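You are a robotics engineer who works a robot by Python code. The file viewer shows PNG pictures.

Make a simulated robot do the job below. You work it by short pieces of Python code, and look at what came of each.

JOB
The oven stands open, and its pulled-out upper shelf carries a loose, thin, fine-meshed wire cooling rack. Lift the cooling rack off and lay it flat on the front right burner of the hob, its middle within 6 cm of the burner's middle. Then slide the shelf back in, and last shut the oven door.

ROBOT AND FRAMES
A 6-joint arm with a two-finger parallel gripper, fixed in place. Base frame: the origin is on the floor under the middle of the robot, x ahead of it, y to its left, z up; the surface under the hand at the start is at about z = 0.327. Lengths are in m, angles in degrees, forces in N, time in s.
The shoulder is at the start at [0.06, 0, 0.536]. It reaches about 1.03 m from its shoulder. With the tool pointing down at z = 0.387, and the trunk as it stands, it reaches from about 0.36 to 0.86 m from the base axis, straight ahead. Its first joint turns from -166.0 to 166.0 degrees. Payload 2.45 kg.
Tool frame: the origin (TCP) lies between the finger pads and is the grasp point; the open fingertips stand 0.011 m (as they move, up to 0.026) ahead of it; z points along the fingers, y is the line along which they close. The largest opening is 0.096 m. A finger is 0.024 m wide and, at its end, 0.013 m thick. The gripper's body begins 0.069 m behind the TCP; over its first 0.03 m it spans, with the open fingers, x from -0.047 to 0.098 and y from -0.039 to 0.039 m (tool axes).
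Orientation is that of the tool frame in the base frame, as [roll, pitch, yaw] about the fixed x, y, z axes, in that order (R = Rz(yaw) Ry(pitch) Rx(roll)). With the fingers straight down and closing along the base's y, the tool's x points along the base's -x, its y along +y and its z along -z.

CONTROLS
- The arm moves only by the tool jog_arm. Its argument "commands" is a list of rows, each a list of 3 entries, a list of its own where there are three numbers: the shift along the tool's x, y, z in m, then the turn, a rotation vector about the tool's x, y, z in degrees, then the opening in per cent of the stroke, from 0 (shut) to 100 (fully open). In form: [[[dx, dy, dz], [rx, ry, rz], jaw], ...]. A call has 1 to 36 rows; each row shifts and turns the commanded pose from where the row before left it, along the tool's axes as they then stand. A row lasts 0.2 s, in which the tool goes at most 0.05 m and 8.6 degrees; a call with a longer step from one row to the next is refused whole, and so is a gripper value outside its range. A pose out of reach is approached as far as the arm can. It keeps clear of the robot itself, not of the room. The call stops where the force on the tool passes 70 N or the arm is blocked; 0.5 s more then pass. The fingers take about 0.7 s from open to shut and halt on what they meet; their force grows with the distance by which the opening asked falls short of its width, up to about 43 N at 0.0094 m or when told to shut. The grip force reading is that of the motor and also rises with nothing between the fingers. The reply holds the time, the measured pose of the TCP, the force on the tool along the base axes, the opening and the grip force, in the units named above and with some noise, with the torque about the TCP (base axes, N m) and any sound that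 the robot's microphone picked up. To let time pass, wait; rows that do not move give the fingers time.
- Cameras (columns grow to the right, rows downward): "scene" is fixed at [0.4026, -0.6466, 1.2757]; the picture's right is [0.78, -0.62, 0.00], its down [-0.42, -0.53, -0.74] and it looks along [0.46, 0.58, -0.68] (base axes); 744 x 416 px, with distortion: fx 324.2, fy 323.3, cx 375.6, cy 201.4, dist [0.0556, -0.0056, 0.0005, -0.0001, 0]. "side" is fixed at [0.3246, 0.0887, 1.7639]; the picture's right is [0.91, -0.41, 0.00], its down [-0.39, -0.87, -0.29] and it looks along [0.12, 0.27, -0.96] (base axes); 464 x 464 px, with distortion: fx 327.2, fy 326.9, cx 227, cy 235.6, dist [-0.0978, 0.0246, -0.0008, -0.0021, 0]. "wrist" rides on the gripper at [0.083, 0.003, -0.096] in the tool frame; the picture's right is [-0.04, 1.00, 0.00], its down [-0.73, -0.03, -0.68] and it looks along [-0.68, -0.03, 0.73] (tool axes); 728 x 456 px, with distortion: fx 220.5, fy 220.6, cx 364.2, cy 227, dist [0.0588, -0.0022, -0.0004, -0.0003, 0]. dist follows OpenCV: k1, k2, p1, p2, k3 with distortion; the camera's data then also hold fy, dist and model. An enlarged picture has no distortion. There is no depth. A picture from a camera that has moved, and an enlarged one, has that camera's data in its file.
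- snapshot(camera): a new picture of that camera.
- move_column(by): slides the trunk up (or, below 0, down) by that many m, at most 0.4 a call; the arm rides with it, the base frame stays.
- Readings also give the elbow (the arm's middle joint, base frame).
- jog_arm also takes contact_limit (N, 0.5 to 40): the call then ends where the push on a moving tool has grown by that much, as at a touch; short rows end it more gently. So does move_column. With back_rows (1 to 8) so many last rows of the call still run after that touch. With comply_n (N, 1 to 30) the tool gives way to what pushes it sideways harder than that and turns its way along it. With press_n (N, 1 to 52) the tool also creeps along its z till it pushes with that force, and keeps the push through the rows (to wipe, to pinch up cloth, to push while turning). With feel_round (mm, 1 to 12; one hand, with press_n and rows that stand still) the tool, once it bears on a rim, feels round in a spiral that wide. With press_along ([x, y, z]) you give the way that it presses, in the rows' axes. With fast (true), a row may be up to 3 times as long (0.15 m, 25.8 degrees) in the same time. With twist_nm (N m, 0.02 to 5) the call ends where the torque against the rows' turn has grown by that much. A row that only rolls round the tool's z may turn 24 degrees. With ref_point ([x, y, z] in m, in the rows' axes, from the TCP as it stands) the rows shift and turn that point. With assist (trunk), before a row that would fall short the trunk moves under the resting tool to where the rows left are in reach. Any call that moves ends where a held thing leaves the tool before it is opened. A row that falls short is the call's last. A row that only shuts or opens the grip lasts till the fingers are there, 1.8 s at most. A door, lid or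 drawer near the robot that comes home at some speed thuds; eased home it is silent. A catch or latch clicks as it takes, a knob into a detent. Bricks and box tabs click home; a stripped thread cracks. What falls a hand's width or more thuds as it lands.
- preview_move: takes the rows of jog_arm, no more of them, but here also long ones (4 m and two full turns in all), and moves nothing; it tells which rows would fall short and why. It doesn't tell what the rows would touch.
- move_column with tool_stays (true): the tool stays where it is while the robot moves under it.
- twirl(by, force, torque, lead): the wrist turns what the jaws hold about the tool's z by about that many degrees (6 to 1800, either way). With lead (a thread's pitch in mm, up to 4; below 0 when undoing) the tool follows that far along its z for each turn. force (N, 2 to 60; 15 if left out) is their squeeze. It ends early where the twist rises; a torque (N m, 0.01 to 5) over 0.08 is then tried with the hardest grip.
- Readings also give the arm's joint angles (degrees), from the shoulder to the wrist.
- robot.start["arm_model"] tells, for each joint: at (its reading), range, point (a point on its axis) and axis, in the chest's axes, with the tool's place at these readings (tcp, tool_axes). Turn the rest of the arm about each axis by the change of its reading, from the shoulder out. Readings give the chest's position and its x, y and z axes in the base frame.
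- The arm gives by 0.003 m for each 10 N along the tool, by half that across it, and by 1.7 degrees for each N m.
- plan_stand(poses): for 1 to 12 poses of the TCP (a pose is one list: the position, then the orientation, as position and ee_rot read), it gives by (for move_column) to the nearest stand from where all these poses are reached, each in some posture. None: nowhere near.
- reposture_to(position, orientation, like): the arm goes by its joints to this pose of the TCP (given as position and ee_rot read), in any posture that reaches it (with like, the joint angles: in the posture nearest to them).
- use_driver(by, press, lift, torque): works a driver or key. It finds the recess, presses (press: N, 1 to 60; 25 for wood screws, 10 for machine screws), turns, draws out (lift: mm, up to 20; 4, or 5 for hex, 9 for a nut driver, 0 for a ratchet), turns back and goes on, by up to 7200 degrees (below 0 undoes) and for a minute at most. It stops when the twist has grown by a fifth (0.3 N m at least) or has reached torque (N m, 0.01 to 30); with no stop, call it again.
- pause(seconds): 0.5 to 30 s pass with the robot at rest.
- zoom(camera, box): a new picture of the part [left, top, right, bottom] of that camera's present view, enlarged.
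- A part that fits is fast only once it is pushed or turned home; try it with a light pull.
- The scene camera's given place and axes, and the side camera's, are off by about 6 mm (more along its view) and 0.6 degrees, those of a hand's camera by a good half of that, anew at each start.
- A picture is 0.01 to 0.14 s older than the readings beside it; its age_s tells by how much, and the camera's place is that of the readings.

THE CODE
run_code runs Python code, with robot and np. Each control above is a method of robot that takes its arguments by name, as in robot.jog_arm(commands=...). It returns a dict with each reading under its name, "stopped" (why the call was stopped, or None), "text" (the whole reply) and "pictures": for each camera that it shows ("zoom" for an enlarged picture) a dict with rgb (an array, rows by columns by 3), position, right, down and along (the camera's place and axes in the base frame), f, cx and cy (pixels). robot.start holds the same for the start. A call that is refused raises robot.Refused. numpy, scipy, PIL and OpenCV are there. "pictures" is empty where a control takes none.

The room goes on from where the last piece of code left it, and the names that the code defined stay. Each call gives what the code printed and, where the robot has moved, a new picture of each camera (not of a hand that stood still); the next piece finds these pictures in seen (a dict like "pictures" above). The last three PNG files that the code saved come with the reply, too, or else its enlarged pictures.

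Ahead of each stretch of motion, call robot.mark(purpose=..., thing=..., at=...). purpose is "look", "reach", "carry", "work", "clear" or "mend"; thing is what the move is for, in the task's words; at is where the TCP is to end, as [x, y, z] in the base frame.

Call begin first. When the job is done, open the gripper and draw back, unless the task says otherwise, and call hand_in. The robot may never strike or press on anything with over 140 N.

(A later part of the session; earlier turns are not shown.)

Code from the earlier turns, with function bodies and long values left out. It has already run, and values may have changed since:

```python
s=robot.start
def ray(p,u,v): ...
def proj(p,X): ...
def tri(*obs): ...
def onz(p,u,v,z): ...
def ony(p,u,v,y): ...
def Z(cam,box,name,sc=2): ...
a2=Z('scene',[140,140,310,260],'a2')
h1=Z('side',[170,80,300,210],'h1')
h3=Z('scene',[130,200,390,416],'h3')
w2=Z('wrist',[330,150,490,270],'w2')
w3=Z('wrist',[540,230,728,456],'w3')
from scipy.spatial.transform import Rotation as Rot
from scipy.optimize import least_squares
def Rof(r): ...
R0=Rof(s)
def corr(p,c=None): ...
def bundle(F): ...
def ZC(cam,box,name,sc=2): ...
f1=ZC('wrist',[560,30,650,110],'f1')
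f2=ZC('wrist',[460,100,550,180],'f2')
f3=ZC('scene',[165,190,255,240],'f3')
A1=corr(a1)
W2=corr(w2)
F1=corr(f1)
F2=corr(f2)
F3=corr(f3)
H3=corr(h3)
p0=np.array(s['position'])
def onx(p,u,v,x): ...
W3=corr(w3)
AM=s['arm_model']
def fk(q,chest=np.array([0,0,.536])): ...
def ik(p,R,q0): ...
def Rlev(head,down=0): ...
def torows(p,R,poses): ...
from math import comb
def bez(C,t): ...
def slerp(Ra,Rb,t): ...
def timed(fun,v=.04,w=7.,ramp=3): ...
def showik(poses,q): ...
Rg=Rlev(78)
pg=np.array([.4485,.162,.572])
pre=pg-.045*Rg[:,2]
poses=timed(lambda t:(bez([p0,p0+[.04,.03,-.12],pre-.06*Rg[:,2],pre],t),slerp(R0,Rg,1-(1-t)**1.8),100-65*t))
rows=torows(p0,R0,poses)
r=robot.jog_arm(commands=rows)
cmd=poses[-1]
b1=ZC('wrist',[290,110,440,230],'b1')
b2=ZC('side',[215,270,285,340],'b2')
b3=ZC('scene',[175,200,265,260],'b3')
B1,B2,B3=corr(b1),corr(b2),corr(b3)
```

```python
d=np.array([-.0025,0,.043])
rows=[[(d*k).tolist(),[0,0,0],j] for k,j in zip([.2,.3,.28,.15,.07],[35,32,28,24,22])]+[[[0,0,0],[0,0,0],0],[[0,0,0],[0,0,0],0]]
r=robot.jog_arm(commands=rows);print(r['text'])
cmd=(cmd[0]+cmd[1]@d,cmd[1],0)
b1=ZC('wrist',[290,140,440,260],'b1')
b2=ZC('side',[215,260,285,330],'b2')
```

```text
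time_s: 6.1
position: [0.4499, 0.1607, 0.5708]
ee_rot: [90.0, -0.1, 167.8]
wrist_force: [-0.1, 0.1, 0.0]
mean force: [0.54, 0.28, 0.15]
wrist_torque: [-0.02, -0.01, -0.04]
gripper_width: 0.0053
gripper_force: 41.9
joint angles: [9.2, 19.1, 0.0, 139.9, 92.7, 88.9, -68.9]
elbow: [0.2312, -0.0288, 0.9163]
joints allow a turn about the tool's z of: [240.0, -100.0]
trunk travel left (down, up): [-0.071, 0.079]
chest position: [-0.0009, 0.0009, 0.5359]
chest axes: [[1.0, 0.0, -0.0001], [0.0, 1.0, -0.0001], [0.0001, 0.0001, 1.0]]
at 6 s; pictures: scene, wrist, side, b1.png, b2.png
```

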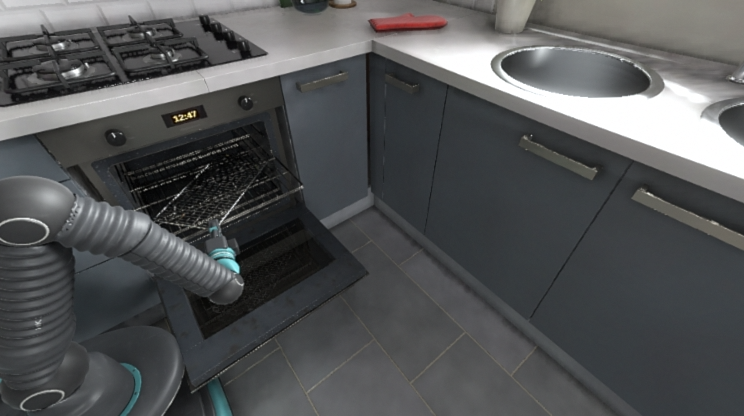

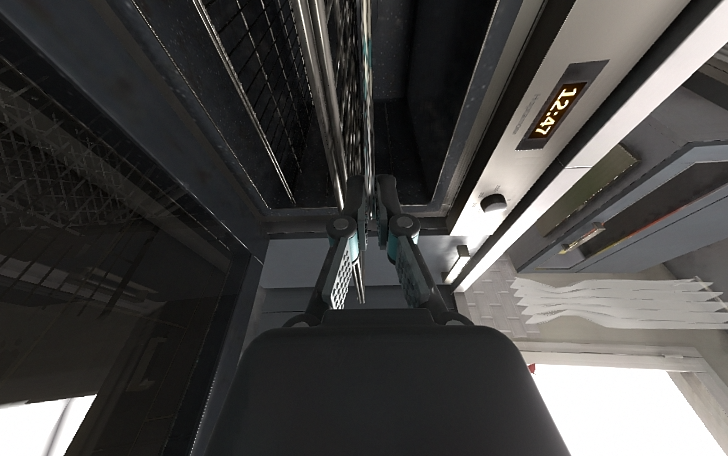

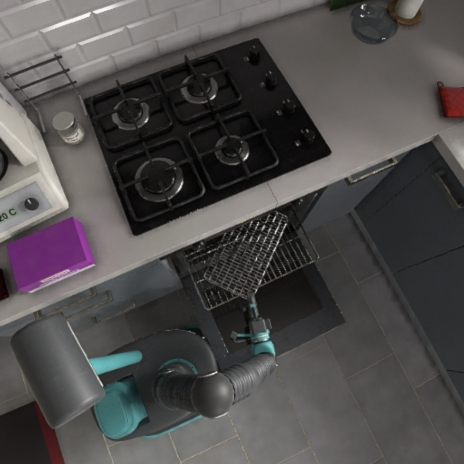

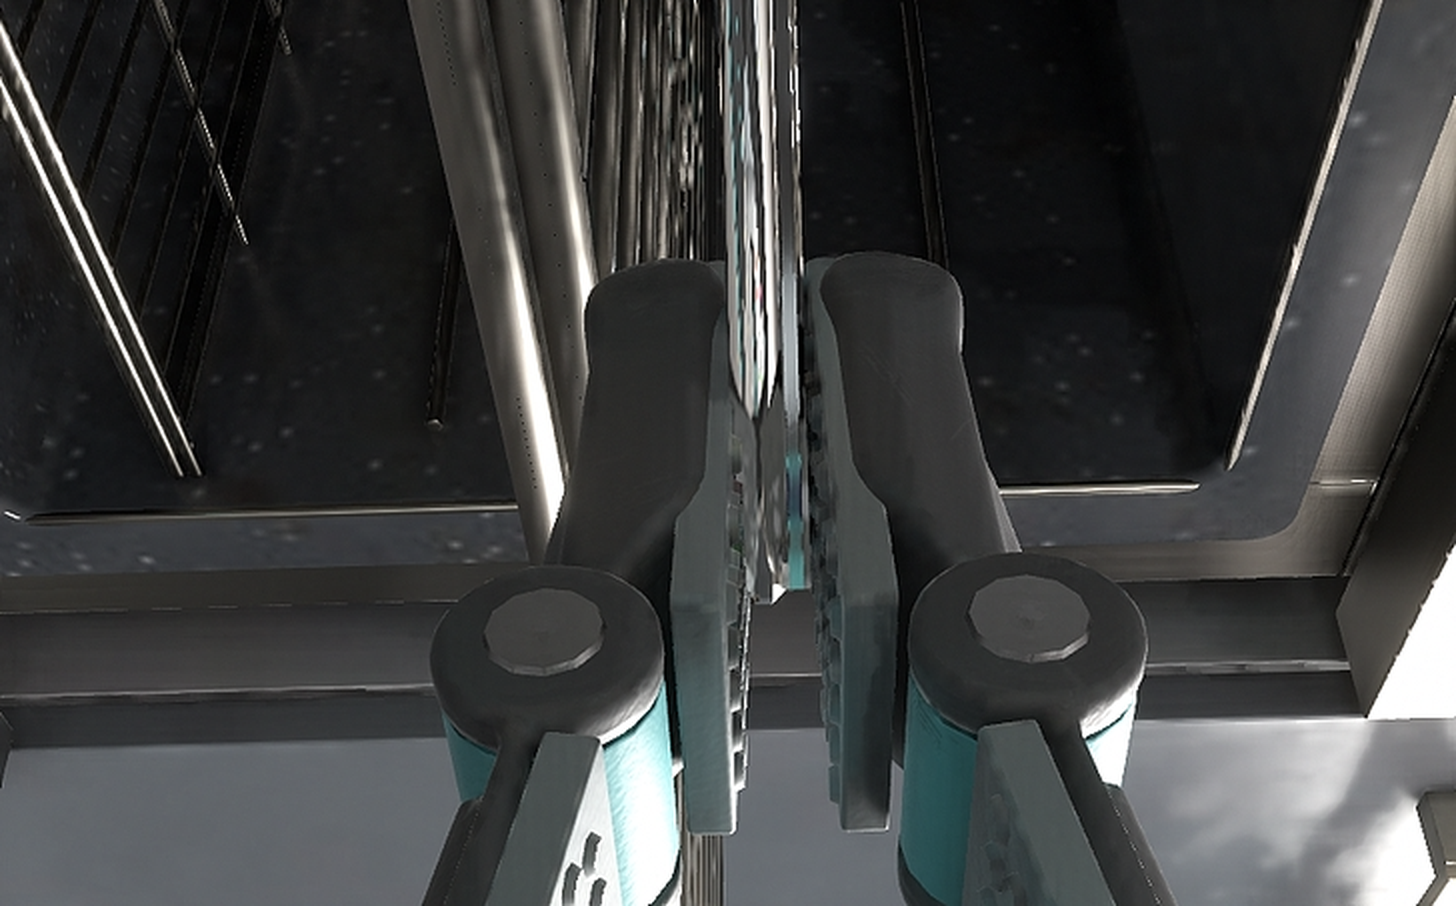

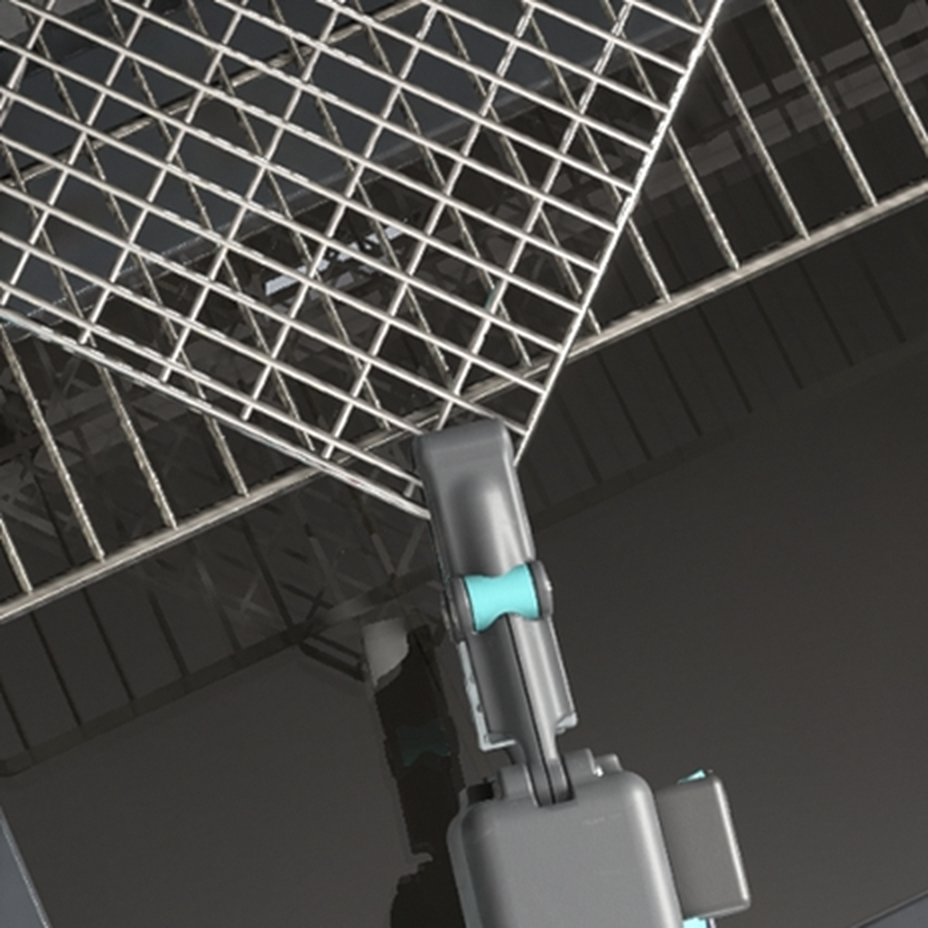

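```python
pG,RG=cmd[0].copy(),cmd[1].copy()
robot.mark(purpose='carry',thing='cooling rack',at=[.497,.37,.957])
def go(poses,**k):
    global cmd
    r=robot.jog_arm(commands=torows(cmd[0],cmd[1],poses),**k);print(r['text']);print('stopped:',r['stopped'])
    cmd=poses[-1] if not r['stopped'] else (np.array(r['position']),Rof(r),poses[-1][2])
    return r
r=go([(pG+[k*.004,-k*k*.004,k*.04],RG,0) for k in [.06,.2,.4,.62,.82,.95,1]])
b1=ZC('wrist',[270,0,470,240],'b1')
```

```text
time_s: 7.8
position: [0.4541, 0.1555, 0.6106]
ee_rot: [90.4, 0.1, 168.1]
wrist_force: [0.5, 0.2, -2.6]
wrist_torque: [-0.55, 0.25, 0.01]
gripper_width: 0.0053
gripper_force: 41.7
joint angles: [9.9, 13.5, 0.0, 138.1, 91.7, 88.8, -61.6]
elbow: [0.1924, -0.022, 0.9323]
joints allow a turn about the tool's z of: [230.0, -110.0]
trunk travel left (down, up): [-0.071, 0.079]
chest position: [-0.0008, 0.001, 0.5359]
chest axes: [[1.0, 0.0, -0.0002], [0.0, 1.0, -0.0002], [0.0002, 0.0002, 1.0]]
stopped: None
at 8 s; pictures: scene, wrist, side, b1.png
```

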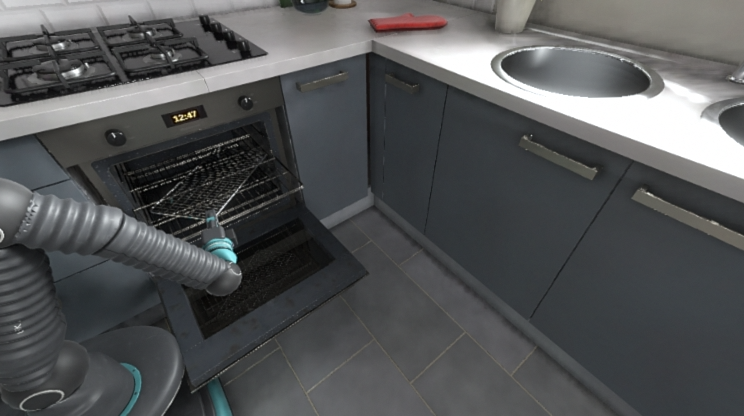

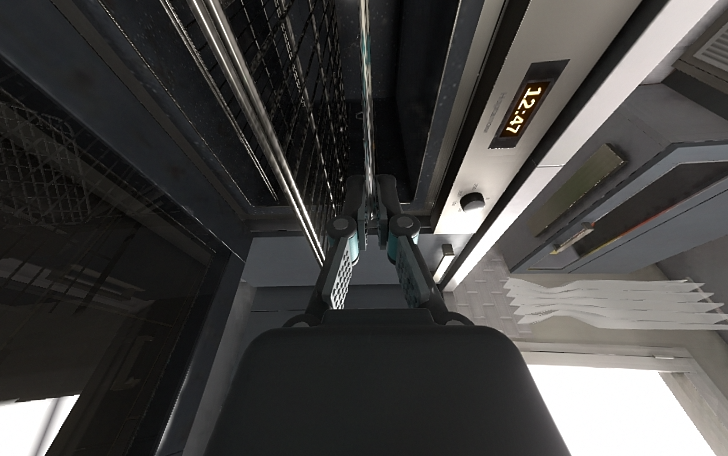

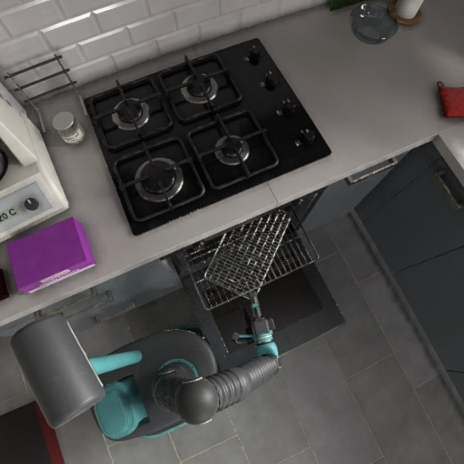

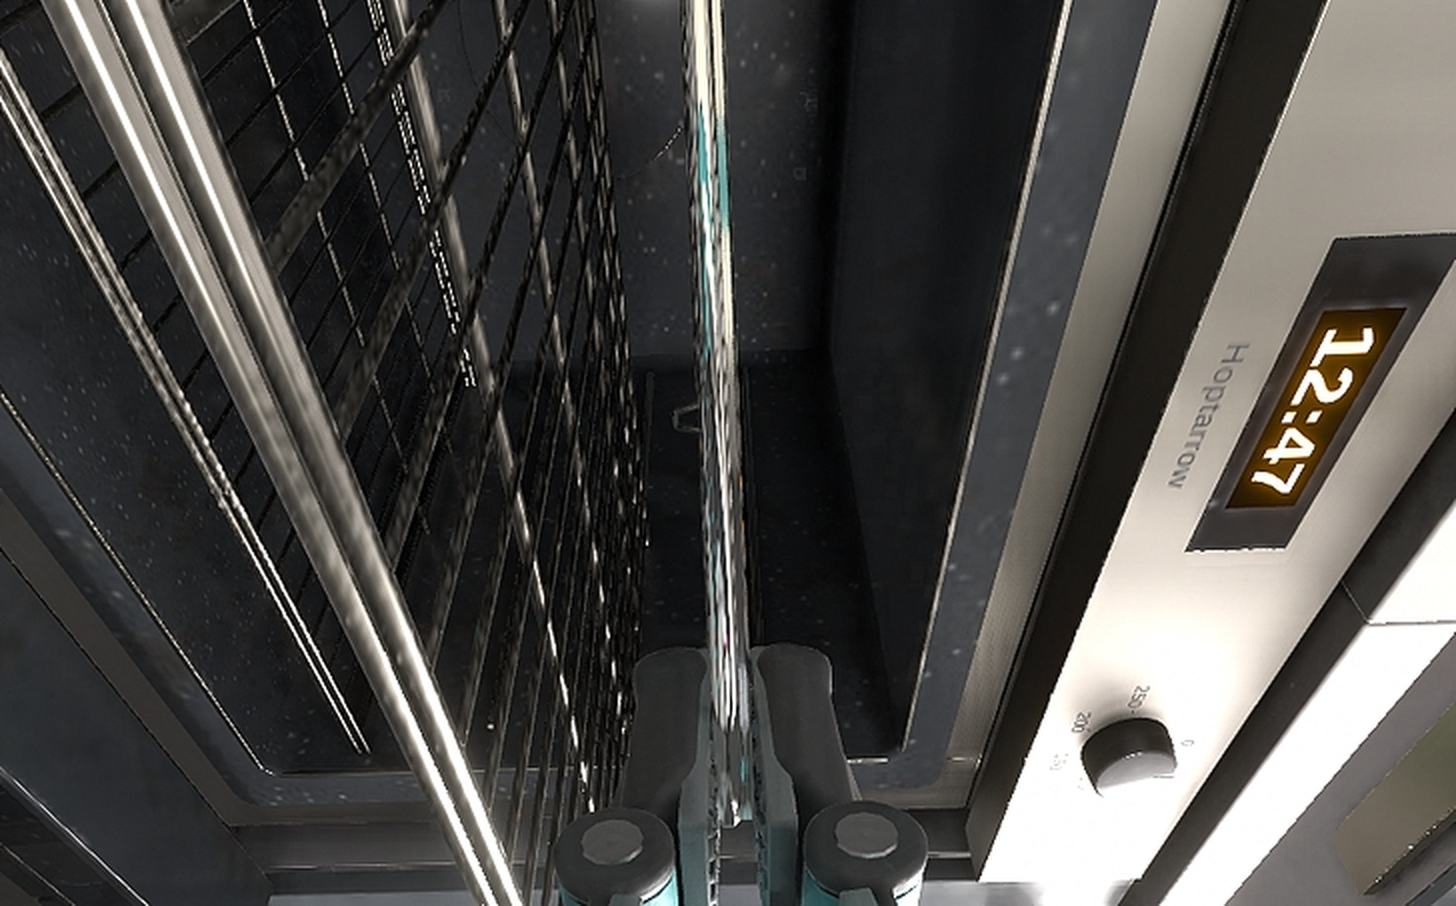

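```python
H1=corr(h1)
u=np.array([.762,.648,0]);n=np.array([-.648,.762,0]);M=np.array([.5206,.3474,.573])
for nm,X in [('bot1',onz(F1,680,545,.559)),('bot2',onz(F1,695,640,.559)),('top1',onz(F1,725,505,.571)),('top2',onz(F1,775,725,.571))]:
    print(nm,round((X-M)@u,4),round((X-M)@n,4))
BUR=np.array([.5515,.561,.954])
print('left nb',onz(H1,158,572,.954)-BUR,'rear nb',onz(H1,300,190,.954)-BUR,'knob',onz(H1,848,172,.94)-BUR)
pm=np.array([.4499,.1607,.572])
loc=lambda X:RG.T@(X-pm)
CORN=[loc(M+a*.177*u+b*.097*n) for a,b in [(-1,-1),(-1,1),(1,1),(1,-1)]]
FEET=[loc(M+a*(.118+e)*u+b*.075*n-[0,0,.016]) for a,b in [(-1,-1),(-1,1),(1,1),(1,-1)] for e in(-.018,.018)]
Rp=Rlev(82.6);pp=BUR+[0,0,.003]-Rp@loc(M);print('place',pp)
print((np.array([pp+Rp@f for f in FEET])-BUR).round(3))
from scipy.interpolate import BSpline
def spl(C,k=3):
    C=np.array(C,float);n=len(C);return BSpline(np.r_[[0]*k,np.linspace(0,1,n-k+1),[1]*k],C,k)
above=pp+[0,0,.035]
S=spl([cmd[0],[.458,.05,.622],[.465,-.07,.635],[.47,-.092,.76],[.475,-.095,.92],[.48,-.05,1.025],[.488,.15,1.03],above+[0,-.02,.028],above])
Rp1=Rlev(82.6,-.7)
poses=timed(lambda t:(S(t),slerp(RG,Rp1,t),0),v=.036,ramp=4)
print(len(poses))
q=np.array(r['joint angles'])
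for p,R,j in poses:
    q,c=ik(p,R,q);print(p.round(3),'far corner',(p+R@CORN[2]).round(3),q.round(0))
print(robot.preview_move(commands=torows(cmd[0],cmd[1],poses))['text'])
```

```text
bot1 -0.1318 0.0751
bot2 -0.1178 0.0746
top1 -0.1419 0.0739
top2 -0.1084 0.0745
left nb [-0.1261 -0.0018  0.    ] rear nb [-0.0011  0.1421  0.    ] knob [ 0.2226  0.0624 -0.014 ]
place [0.49600087 0.36923132 0.956     ]
[[-0.018 -0.124 -0.013]
 [-0.043 -0.149 -0.013]
 [-0.124 -0.018 -0.013]
 [-0.149 -0.043 -0.013]
 [ 0.018  0.124 -0.013]
 [ 0.043  0.149 -0.013]
 [ 0.124  0.018 -0.013]
 [ 0.149  0.043 -0.013]]
32
[0.455 0.148 0.613] far corner [0.597 0.524 0.614] [ 11.  14.  -0. 138.  91.  90. -61.]
[0.455 0.134 0.614] far corner [0.598 0.51  0.615] [ 13.  14.  -0. 137.  89.  91. -61.]
[0.456 0.113 0.616] far corner [0.598 0.488 0.617] [ 17.  14.   0. 136.  86.  92. -60.]
[0.457 0.084 0.619] far corner [0.599 0.46  0.62 ] [ 21.  15.  -0. 134.  82.  95. -59.]
[0.459 0.049 0.624] far corner [0.599 0.425 0.625] [ 25.  16.   0. 132.  78.  97. -58.]
[0.46  0.014 0.63 ] far corner [0.6   0.39  0.632] [ 30.  17.   0. 129.  75. 100. -57.]
[ 0.462 -0.02   0.64 ] far corner [0.601 0.356 0.642] [ 34.  18.   0. 125.  72. 103. -55.]
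[ 0.465 -0.051  0.658] far corner [0.602 0.326 0.66 ] [ 37.  18.   0. 121.  70. 107. -51.]
[ 0.467 -0.072  0.687] far corner [0.602 0.306 0.689] [ 38.  17.   0. 117.  70. 110. -47.]
[ 0.468 -0.083  0.721] far corner [0.603 0.296 0.723] [ 39.  15.  -0. 113.  71. 112. -42.]
[ 0.47  -0.088  0.756] far corner [0.603 0.291 0.759] [ 40.  13.   0. 110.  73. 114. -37.]
[ 0.471 -0.091  0.792] far corner [0.603 0.289 0.795] [ 40.  12.   0. 106.  75. 116. -31.]
[ 0.472 -0.092  0.828] far corner [0.603 0.288 0.83 ] [ 40.  11.  -0. 102.  78. 117. -26.]
[ 0.473 -0.092  0.863] far corner [0.603 0.289 0.866] [ 40.  10.   0.  98.  81. 118. -20.]
[ 0.475 -0.089  0.899] far corner [0.603 0.292 0.902] [ 39.   9.  -0.  94.  83. 119. -14.]
[ 0.476 -0.082  0.934] far corner [0.603 0.299 0.938] [ 38.   8.  -0.  89.  86. 119.  -8.]
[ 0.477 -0.069  0.967] far corner [0.603 0.312 0.971] [ 37.   7.  -0.  85.  89. 118.  -3.]
[ 0.479 -0.047  0.995] far corner [0.603 0.335 0.999] [ 35.   6.   0.  83.  91. 116.   1.]
[ 0.481 -0.016  1.012] far corner [0.603 0.367 1.016] [ 31.   4.   0.  82.  92. 112.   4.]
[0.483 0.019 1.021] far corner [0.603 0.402 1.025] [ 27.   2.   0.  83.  92. 108.   5.]
[0.484 0.054 1.025] far corner [0.604 0.438 1.03 ] [ 23.   1.   0.  85.  92. 104.   5.]
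[0.486 0.09  1.027] far corner [0.605 0.474 1.031] [ 18.  -1.   0.  86.  91. 100.   5.]
[0.487 0.126 1.027] far corner [0.605 0.51  1.032] [13. -2.  0. 87. 91. 95.  5.]
[0.488 0.162 1.027] far corner [0.606 0.545 1.032] [ 8. -3.  0. 88. 91. 90.  5.]
[0.49  0.197 1.026] far corner [0.607 0.581 1.031] [ 3. -3.  0. 88. 90. 85.  4.]
[0.491 0.233 1.024] far corner [0.607 0.617 1.029] [-2. -3.  0. 88. 90. 80.  4.]
[0.493 0.269 1.021] far corner [0.608 0.653 1.026] [-7. -2. -0. 88. 90. 75.  4.]
[0.494 0.304 1.017] far corner [0.608 0.689 1.022] [-12.  -1.  -0.  88.  90.  70.   3.]
[0.495 0.332 1.011] far corner [0.609 0.717 1.016] [-15.  -0.   0.  88.  90.  67.   2.]
[0.496 0.352 1.004] far corner [0.609 0.737 1.009] [-18.   1.   0.  88.  90.  64.   1.]
[0.496 0.364 0.996] far corner [0.608 0.75  1.002] [-20.   1.  -0.  89.  91.  63.   0.]
[0.496 0.369 0.991] far corner [0.608 0.755 0.997] [-20.   1.  -0.  89.  91.  62.  -1.]
would fall short: row 13, 14, 15 (row 13: joint 5 at its end (1 is at the shoulder); short by 0.037 m and 1.0 degrees; another posture of the arm reaches the last pose; with assist the robot looks for a place from which the rows are in reach)
at 8 s; pictures: scene, wrist, side
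```

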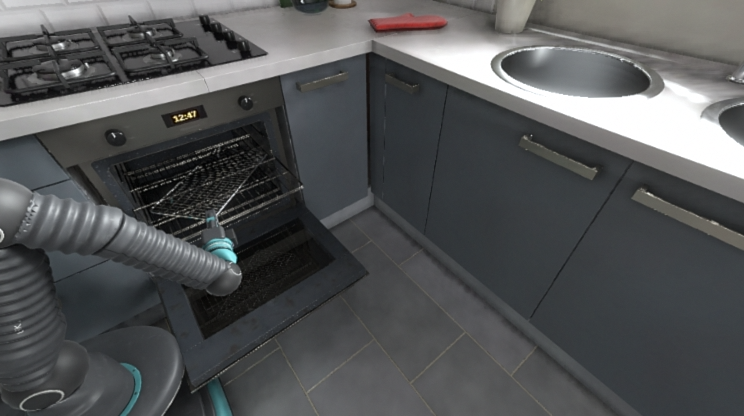

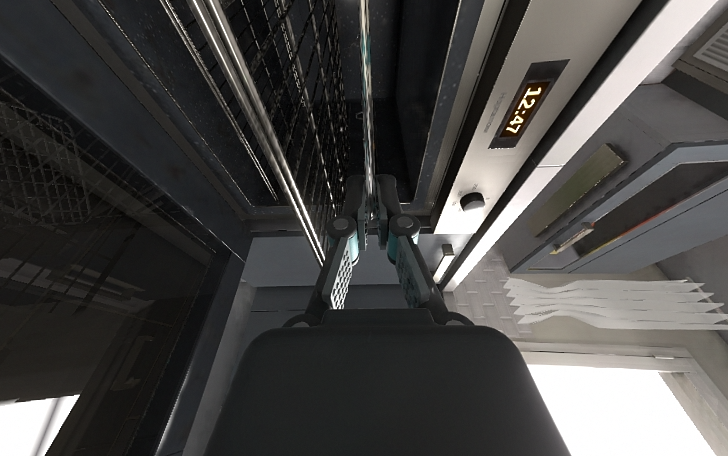

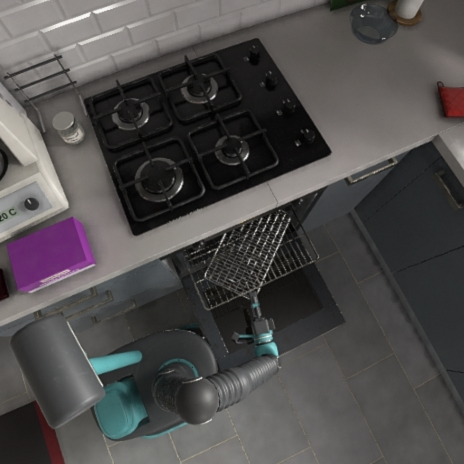

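```python
C=[np.r_[cmd[0],78],[.458,.06,.622,76],[.465,-.05,.635,70],[.47,-.066,.76,69],[.475,-.068,.92,69],[.48,-.03,1.025,70],[.488,.16,1.03,76],np.r_[above+[0,-.02,.028],82],np.r_[above,82.6]]
S=spl(C)
poses=timed(lambda t:(S(t)[:3],Rlev(S(t)[3],-.7*t),0),v=.036,ramp=4)
q=np.array(r['joint angles'])
for p,R,j in poses:
    q,c=ik(p,R,q);print(p.round(3),'far corner',(p+R@CORN[2]).round(3),(p+R@CORN[3]).round(3),q.round(0))
pv=robot.preview_move(commands=torows(cmd[0],cmd[1],poses))['text'];print(pv)
ok=all(not(.69<(p+R@CORN[2])[2]<.98) or (p+R@CORN[2])[1]<.325 for p,R,j in poses);print(ok)
if ok and 'every row is in reach' in pv:
    r=go(poses)
    c1=ZC('side',[150,60,320,230],'c1')
    c2=ZC('scene',[60,0,280,120],'c2')
    c3=ZC('wrist',[270,0,470,240],'c3')
```

```text
[0.455 0.148 0.613] far corner [0.598 0.523 0.614] [0.724 0.375 0.614] [ 11.  14.   0. 138.  91.  89. -62.]
[0.455 0.134 0.614] far corner [0.601 0.508 0.615] [0.726 0.36  0.615] [ 13.  14.  -0. 138.  89.  90. -61.]
[0.456 0.113 0.617] far corner [0.606 0.486 0.618] [0.729 0.336 0.618] [ 17.  14.   0. 137.  87.  92. -61.]
[0.457 0.085 0.62 ] far corner [0.612 0.456 0.621] [0.733 0.304 0.621] [ 21.  14.  -0. 136.  84.  93. -60.]
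[0.459 0.05  0.625] far corner [0.622 0.417 0.627] [0.739 0.263 0.626] [ 26.  14.  -0. 134.  81.  96. -58.]
[0.461 0.016 0.633] far corner [0.633 0.378 0.635] [0.747 0.221 0.634] [ 30.  15.   0. 131.  79.  98. -57.]
[ 0.463 -0.017  0.647] far corner [0.646 0.341 0.649] [0.755 0.18  0.648] [ 34.  14.   0. 129.  77. 100. -54.]
[ 0.466 -0.042  0.671] far corner [0.657 0.311 0.673] [0.762 0.148 0.673] [ 37.  13.   0. 126.  77. 102. -50.]
[ 0.468 -0.056  0.704] far corner [0.663 0.295 0.706] [0.766 0.13  0.706] [ 39.  11.   0. 123.  77. 103. -45.]
[ 0.469 -0.061  0.739] far corner [0.667 0.288 0.741] [0.769 0.123 0.741] [ 39.   8.  -0. 120.  79. 105. -39.]
[ 0.47  -0.064  0.774] far corner [0.669 0.285 0.777] [0.771 0.119 0.776] [ 39.   6.   0. 117.  80. 106. -34.]
[ 0.471 -0.066  0.81 ] far corner [0.671 0.283 0.813] [0.772 0.117 0.812] [ 39.   4.  -0. 113.  82. 106. -28.]
[ 0.473 -0.066  0.845] far corner [0.672 0.283 0.848] [0.773 0.117 0.848] [ 39.   3.   0. 109.  83. 107. -23.]
[ 0.474 -0.064  0.881] far corner [0.673 0.284 0.884] [0.774 0.119 0.883] [ 39.   2.   0. 105.  85. 107. -17.]
[ 0.475 -0.061  0.916] far corner [0.674 0.288 0.919] [0.775 0.123 0.919] [ 39.   1.  -0. 101.  87. 107. -12.]
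[ 0.477 -0.053  0.95 ] far corner [0.674 0.297 0.954] [0.776 0.132 0.953] [ 38.   0.   0.  96.  88. 107.  -7.]
[ 0.478 -0.037  0.982] far corner [0.673 0.314 0.986] [0.776 0.15  0.985] [ 36.  -1.   0.  92.  90. 105.  -2.]
[ 0.48  -0.011  1.005] far corner [0.67  0.343 1.009] [0.775 0.181 1.008] [ 32.  -2.  -0.  90.  91. 103.   2.]
[0.482 0.022 1.018] far corner [0.665 0.38  1.022] [0.774 0.219 1.021] [ 28.  -3.  -0.  90.  91. 100.   3.]
[0.484 0.057 1.024] far corner [0.66  0.418 1.028] [0.772 0.259 1.027] [23. -4. -0. 90. 91. 96.  4.]
[0.485 0.093 1.026] far corner [0.654 0.457 1.031] [0.769 0.3   1.03 ] [18. -5.  0. 91. 91. 92.  5.]
[0.487 0.128 1.027] far corner [0.649 0.495 1.032] [0.767 0.341 1.031] [13. -6.  0. 91. 90. 88.  5.]
[0.488 0.163 1.027] far corner [0.643 0.534 1.032] [0.764 0.382 1.03 ] [ 8. -6. -0. 91. 90. 84.  5.]
[0.49  0.199 1.026] far corner [0.637 0.572 1.031] [0.761 0.423 1.03 ] [ 3. -5.  0. 91. 90. 80.  4.]
[0.491 0.234 1.024] far corner [0.632 0.61  1.029] [0.758 0.463 1.028] [-3. -5. -0. 90. 90. 76.  4.]
[0.493 0.27  1.021] far corner [0.626 0.648 1.027] [0.755 0.504 1.025] [-8. -3.  0. 90. 89. 72.  4.]
[0.494 0.305 1.017] far corner [0.62  0.686 1.022] [0.752 0.544 1.021] [-12.  -2.  -0.  89.  89.  68.   3.]
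[0.495 0.332 1.011] far corner [0.615 0.716 1.017] [0.749 0.576 1.015] [-16.  -1.  -0.  88.  90.  66.   2.]
[0.496 0.352 1.004] far corner [0.611 0.737 1.009] [0.747 0.598 1.008] [-18.   0.   0.  88.  90.  64.   1.]
[0.496 0.364 0.996] far corner [0.609 0.75  1.002] [0.746 0.612 1.001] [-20.   1.   0.  89.  91.  63.   0.]
[0.496 0.369 0.991] far corner [0.608 0.755 0.997] [0.745 0.617 0.995] [-20.   1.  -0.  89.  91.  62.  -1.]
every row is in reach
True
time_s: 15.0
position: [0.496, 0.3703, 0.9901]
ee_rot: [89.3, 0.2, 172.2]
wrist_force: [-0.2, 1.0, -3.1]
wrist_torque: [-0.55, 0.18, 0.0]
gripper_width: 0.0053
gripper_force: 42.0
joint angles: [-20.4, 1.3, 0.0, 89.2, 91.1, 61.9, -1.2]
elbow: [0.1045, 0.0188, 0.9481]
joints allow a turn about the tool's z of: [170.0, -170.0]
trunk travel left (down, up): [-0.071, 0.079]
chest position: [-0.0008, 0.001, 0.5359]
chest axes: [[1.0, 0.0, -0.0002], [0.0, 1.0, -0.0003], [0.0002, 0.0003, 1.0]]
stopped: None
at 15 s; pictures: scene, wrist, side, c1.png, c2.png, c3.png
```

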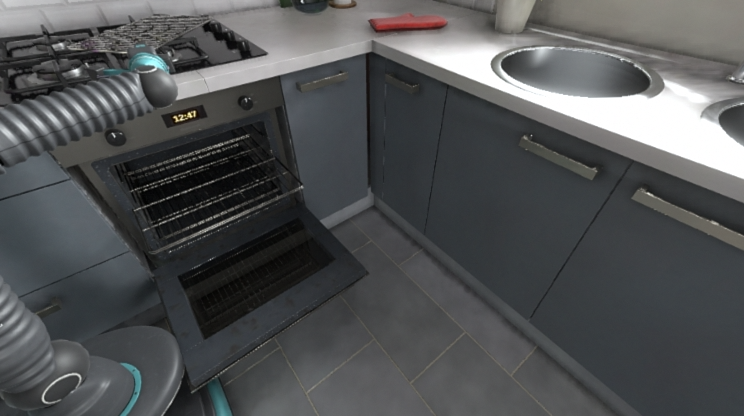

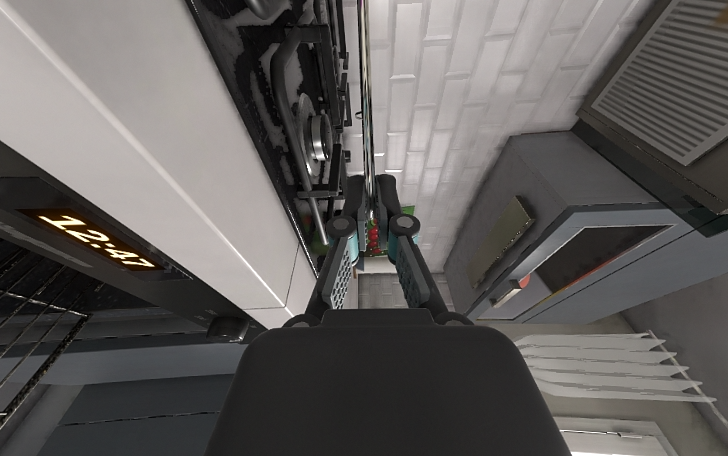

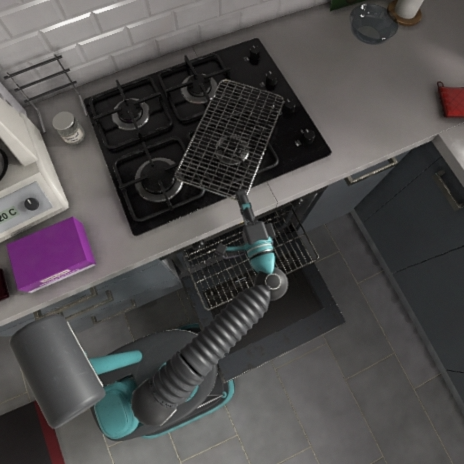

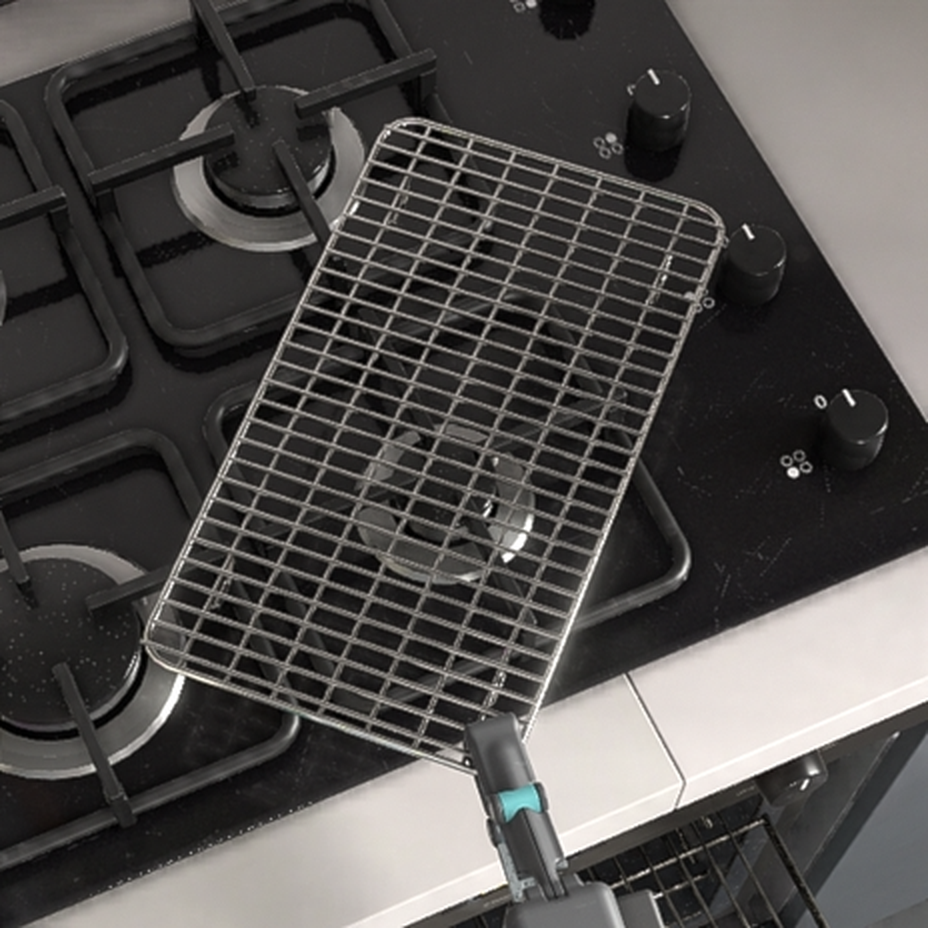

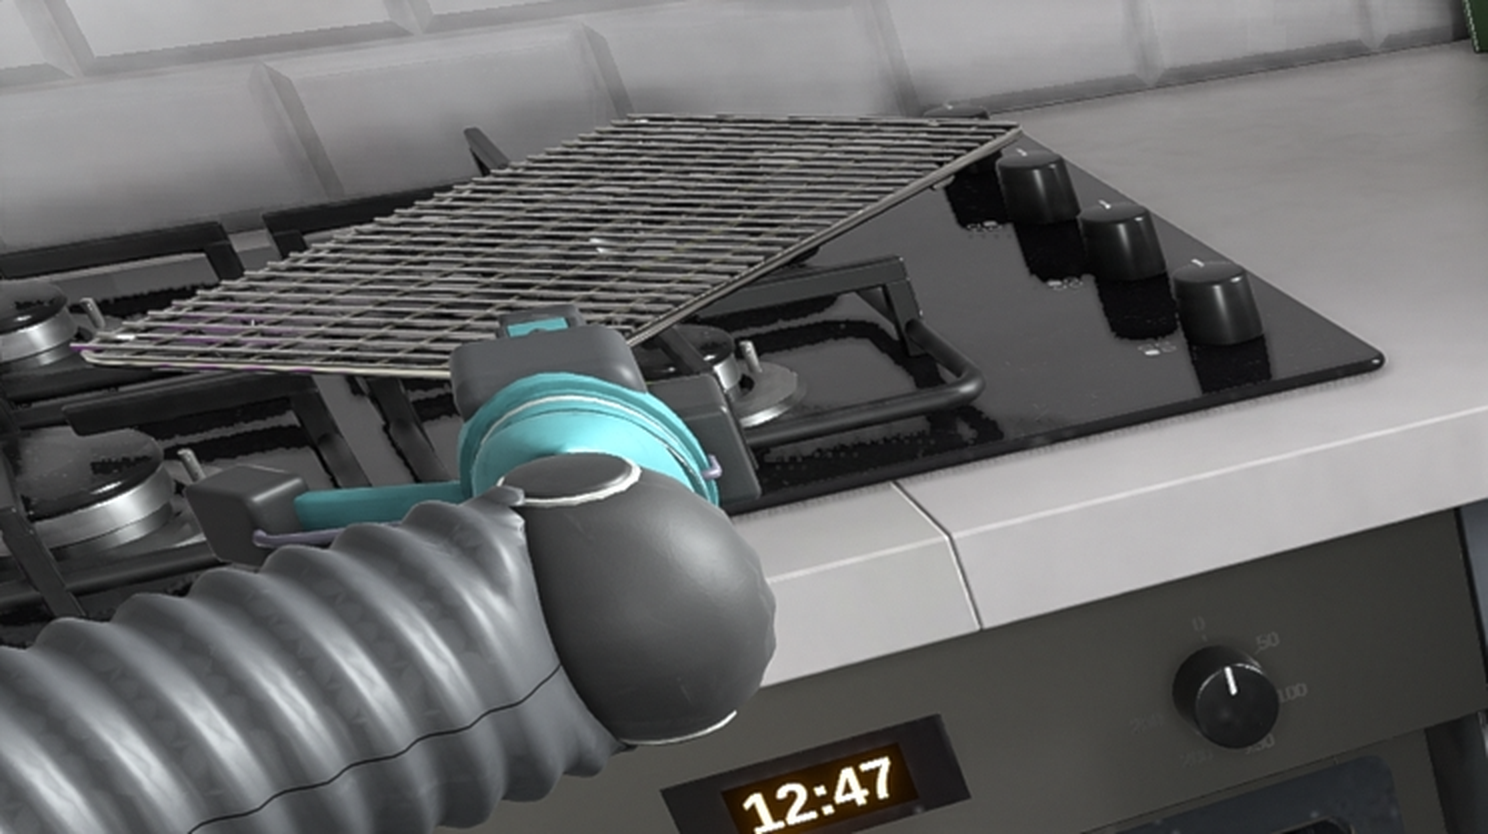

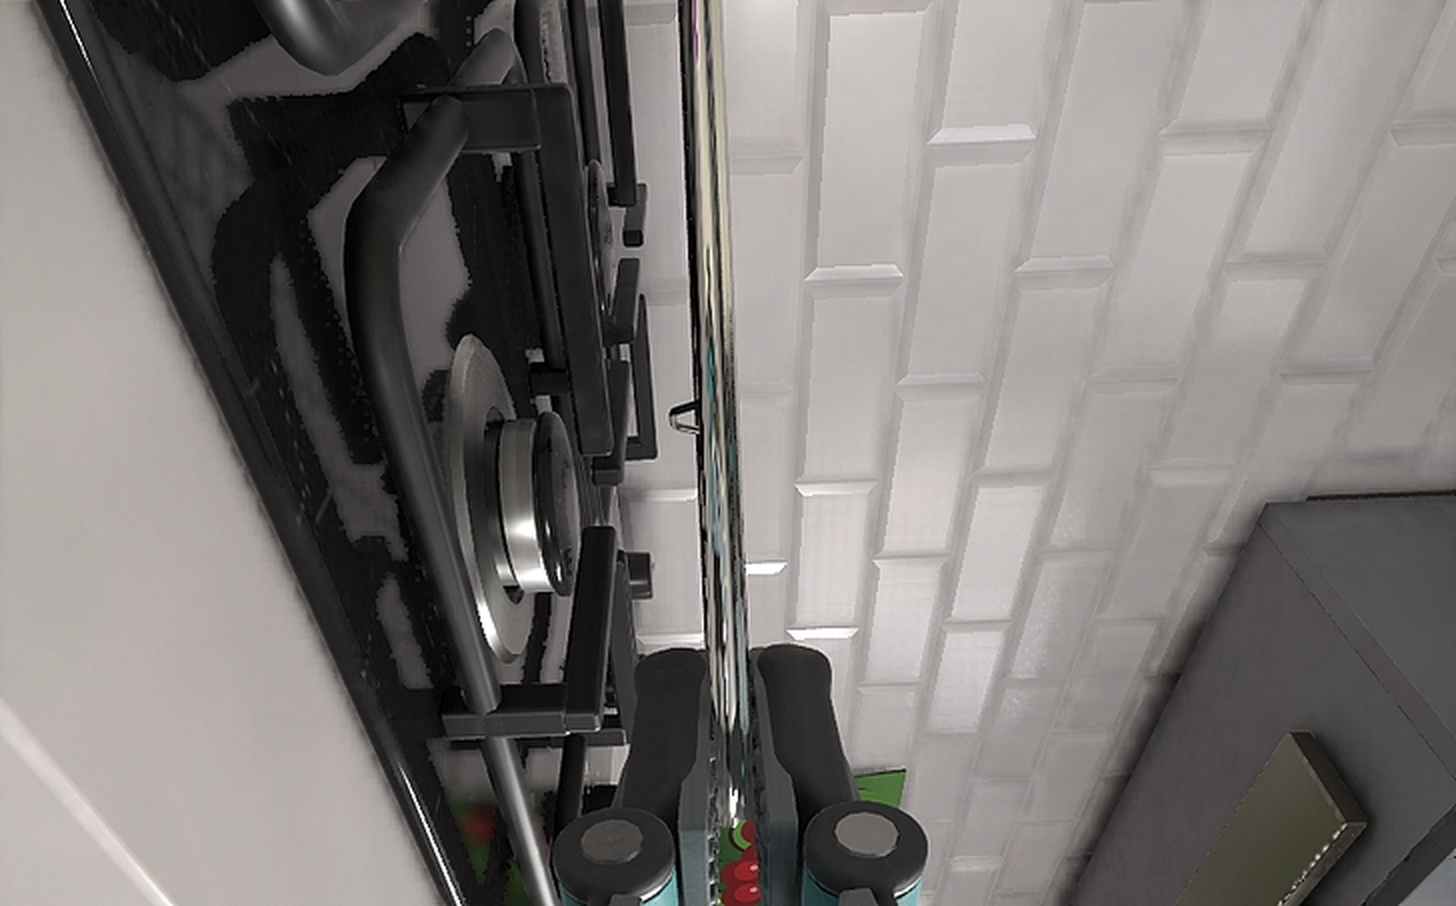

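```python
C1,C2,C3=corr(c1),corr(c2),corr(c3)
Bc=tri((C1,143,641),(C2,72,347));Cc=tri((C1,724,226),(C2,1018,124));Dc=tri((C1,388,125),(C2,628,116))
print(Bc,Cc,Dc,(Bc[0]+Cc[0])/2)
print('prongs',ony(C3,570,90,.558),ony(C3,600,725,.4545),ony(C3,612,450,.558))
for q in [(218,590),(495,685),(400,205),(665,278)]: print('foot',onz(C1,*q,.98)-BUR)
```

```text
(array([0.3622, 0.5114, 0.9879]), [0.0004, 0.0004]) (array([0.7392, 0.6126, 0.9863]), [0.001, 0.001]) (array([0.6016, 0.7506, 0.9843]), [0.0014, 0.0014]) [0.5507 0.562  0.9871]
prongs [0.4453 0.558  0.9608] [0.5536 0.4545 0.96  ] [0.532  0.558  0.9607]
foot [-0.1432 -0.0344  0.026 ]
foot [-0.0375 -0.1407  0.026 ]
foot [0.0373 0.1419 0.026 ]
foot [0.1478 0.0393 0.026 ]
at 15 s; pictures: none, as the robot has not moved
```

```python
pa=cmd[0].copy()
r=go([(pa-[0,0,k*.0345],Rlev(82.6,-.7*(1-k*k)),0) for k in [.12,.26,.4,.54,.68,.79,.87,.93,.97,1]],contact_limit=4)
c3=ZC('wrist',[270,0,470,240],'c3')
c2=ZC('scene',[60,0,280,120],'c2')
```

```text
time_s: 17.6
position: [0.4971, 0.3712, 0.9586]
ee_rot: [89.0, 0.1, 172.7]
wrist_force: [-1.0, -1.1, -1.2]
wrist_torque: [-0.09, 0.05, 0.06]
gripper_width: 0.0053
gripper_force: 41.5
joint angles: [-20.3, 1.3, 0.0, 93.7, 93.6, 62.7, -6.2]
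elbow: [0.1045, 0.0188, 0.9481]
joints allow a turn about the tool's z of: [170.0, -160.0]
trunk travel left (down, up): [-0.071, 0.079]
chest position: [-0.0009, 0.001, 0.5359]
chest axes: [[1.0, 0.0, -0.0001], [0.0, 1.0, -0.0002], [0.0001, 0.0002, 1.0]]
stopped in row 10: the force on the tool changed by as much as was asked; the commanded pose now lies on the row's line, as far along as the tool got
stopped: stopped in row 10: the force on the tool changed by as much as was asked; the commanded pose now lies on the row's line, as far along as the tool got
at 18 s; pictures: scene, wrist, side, c3.png, c2.png
```

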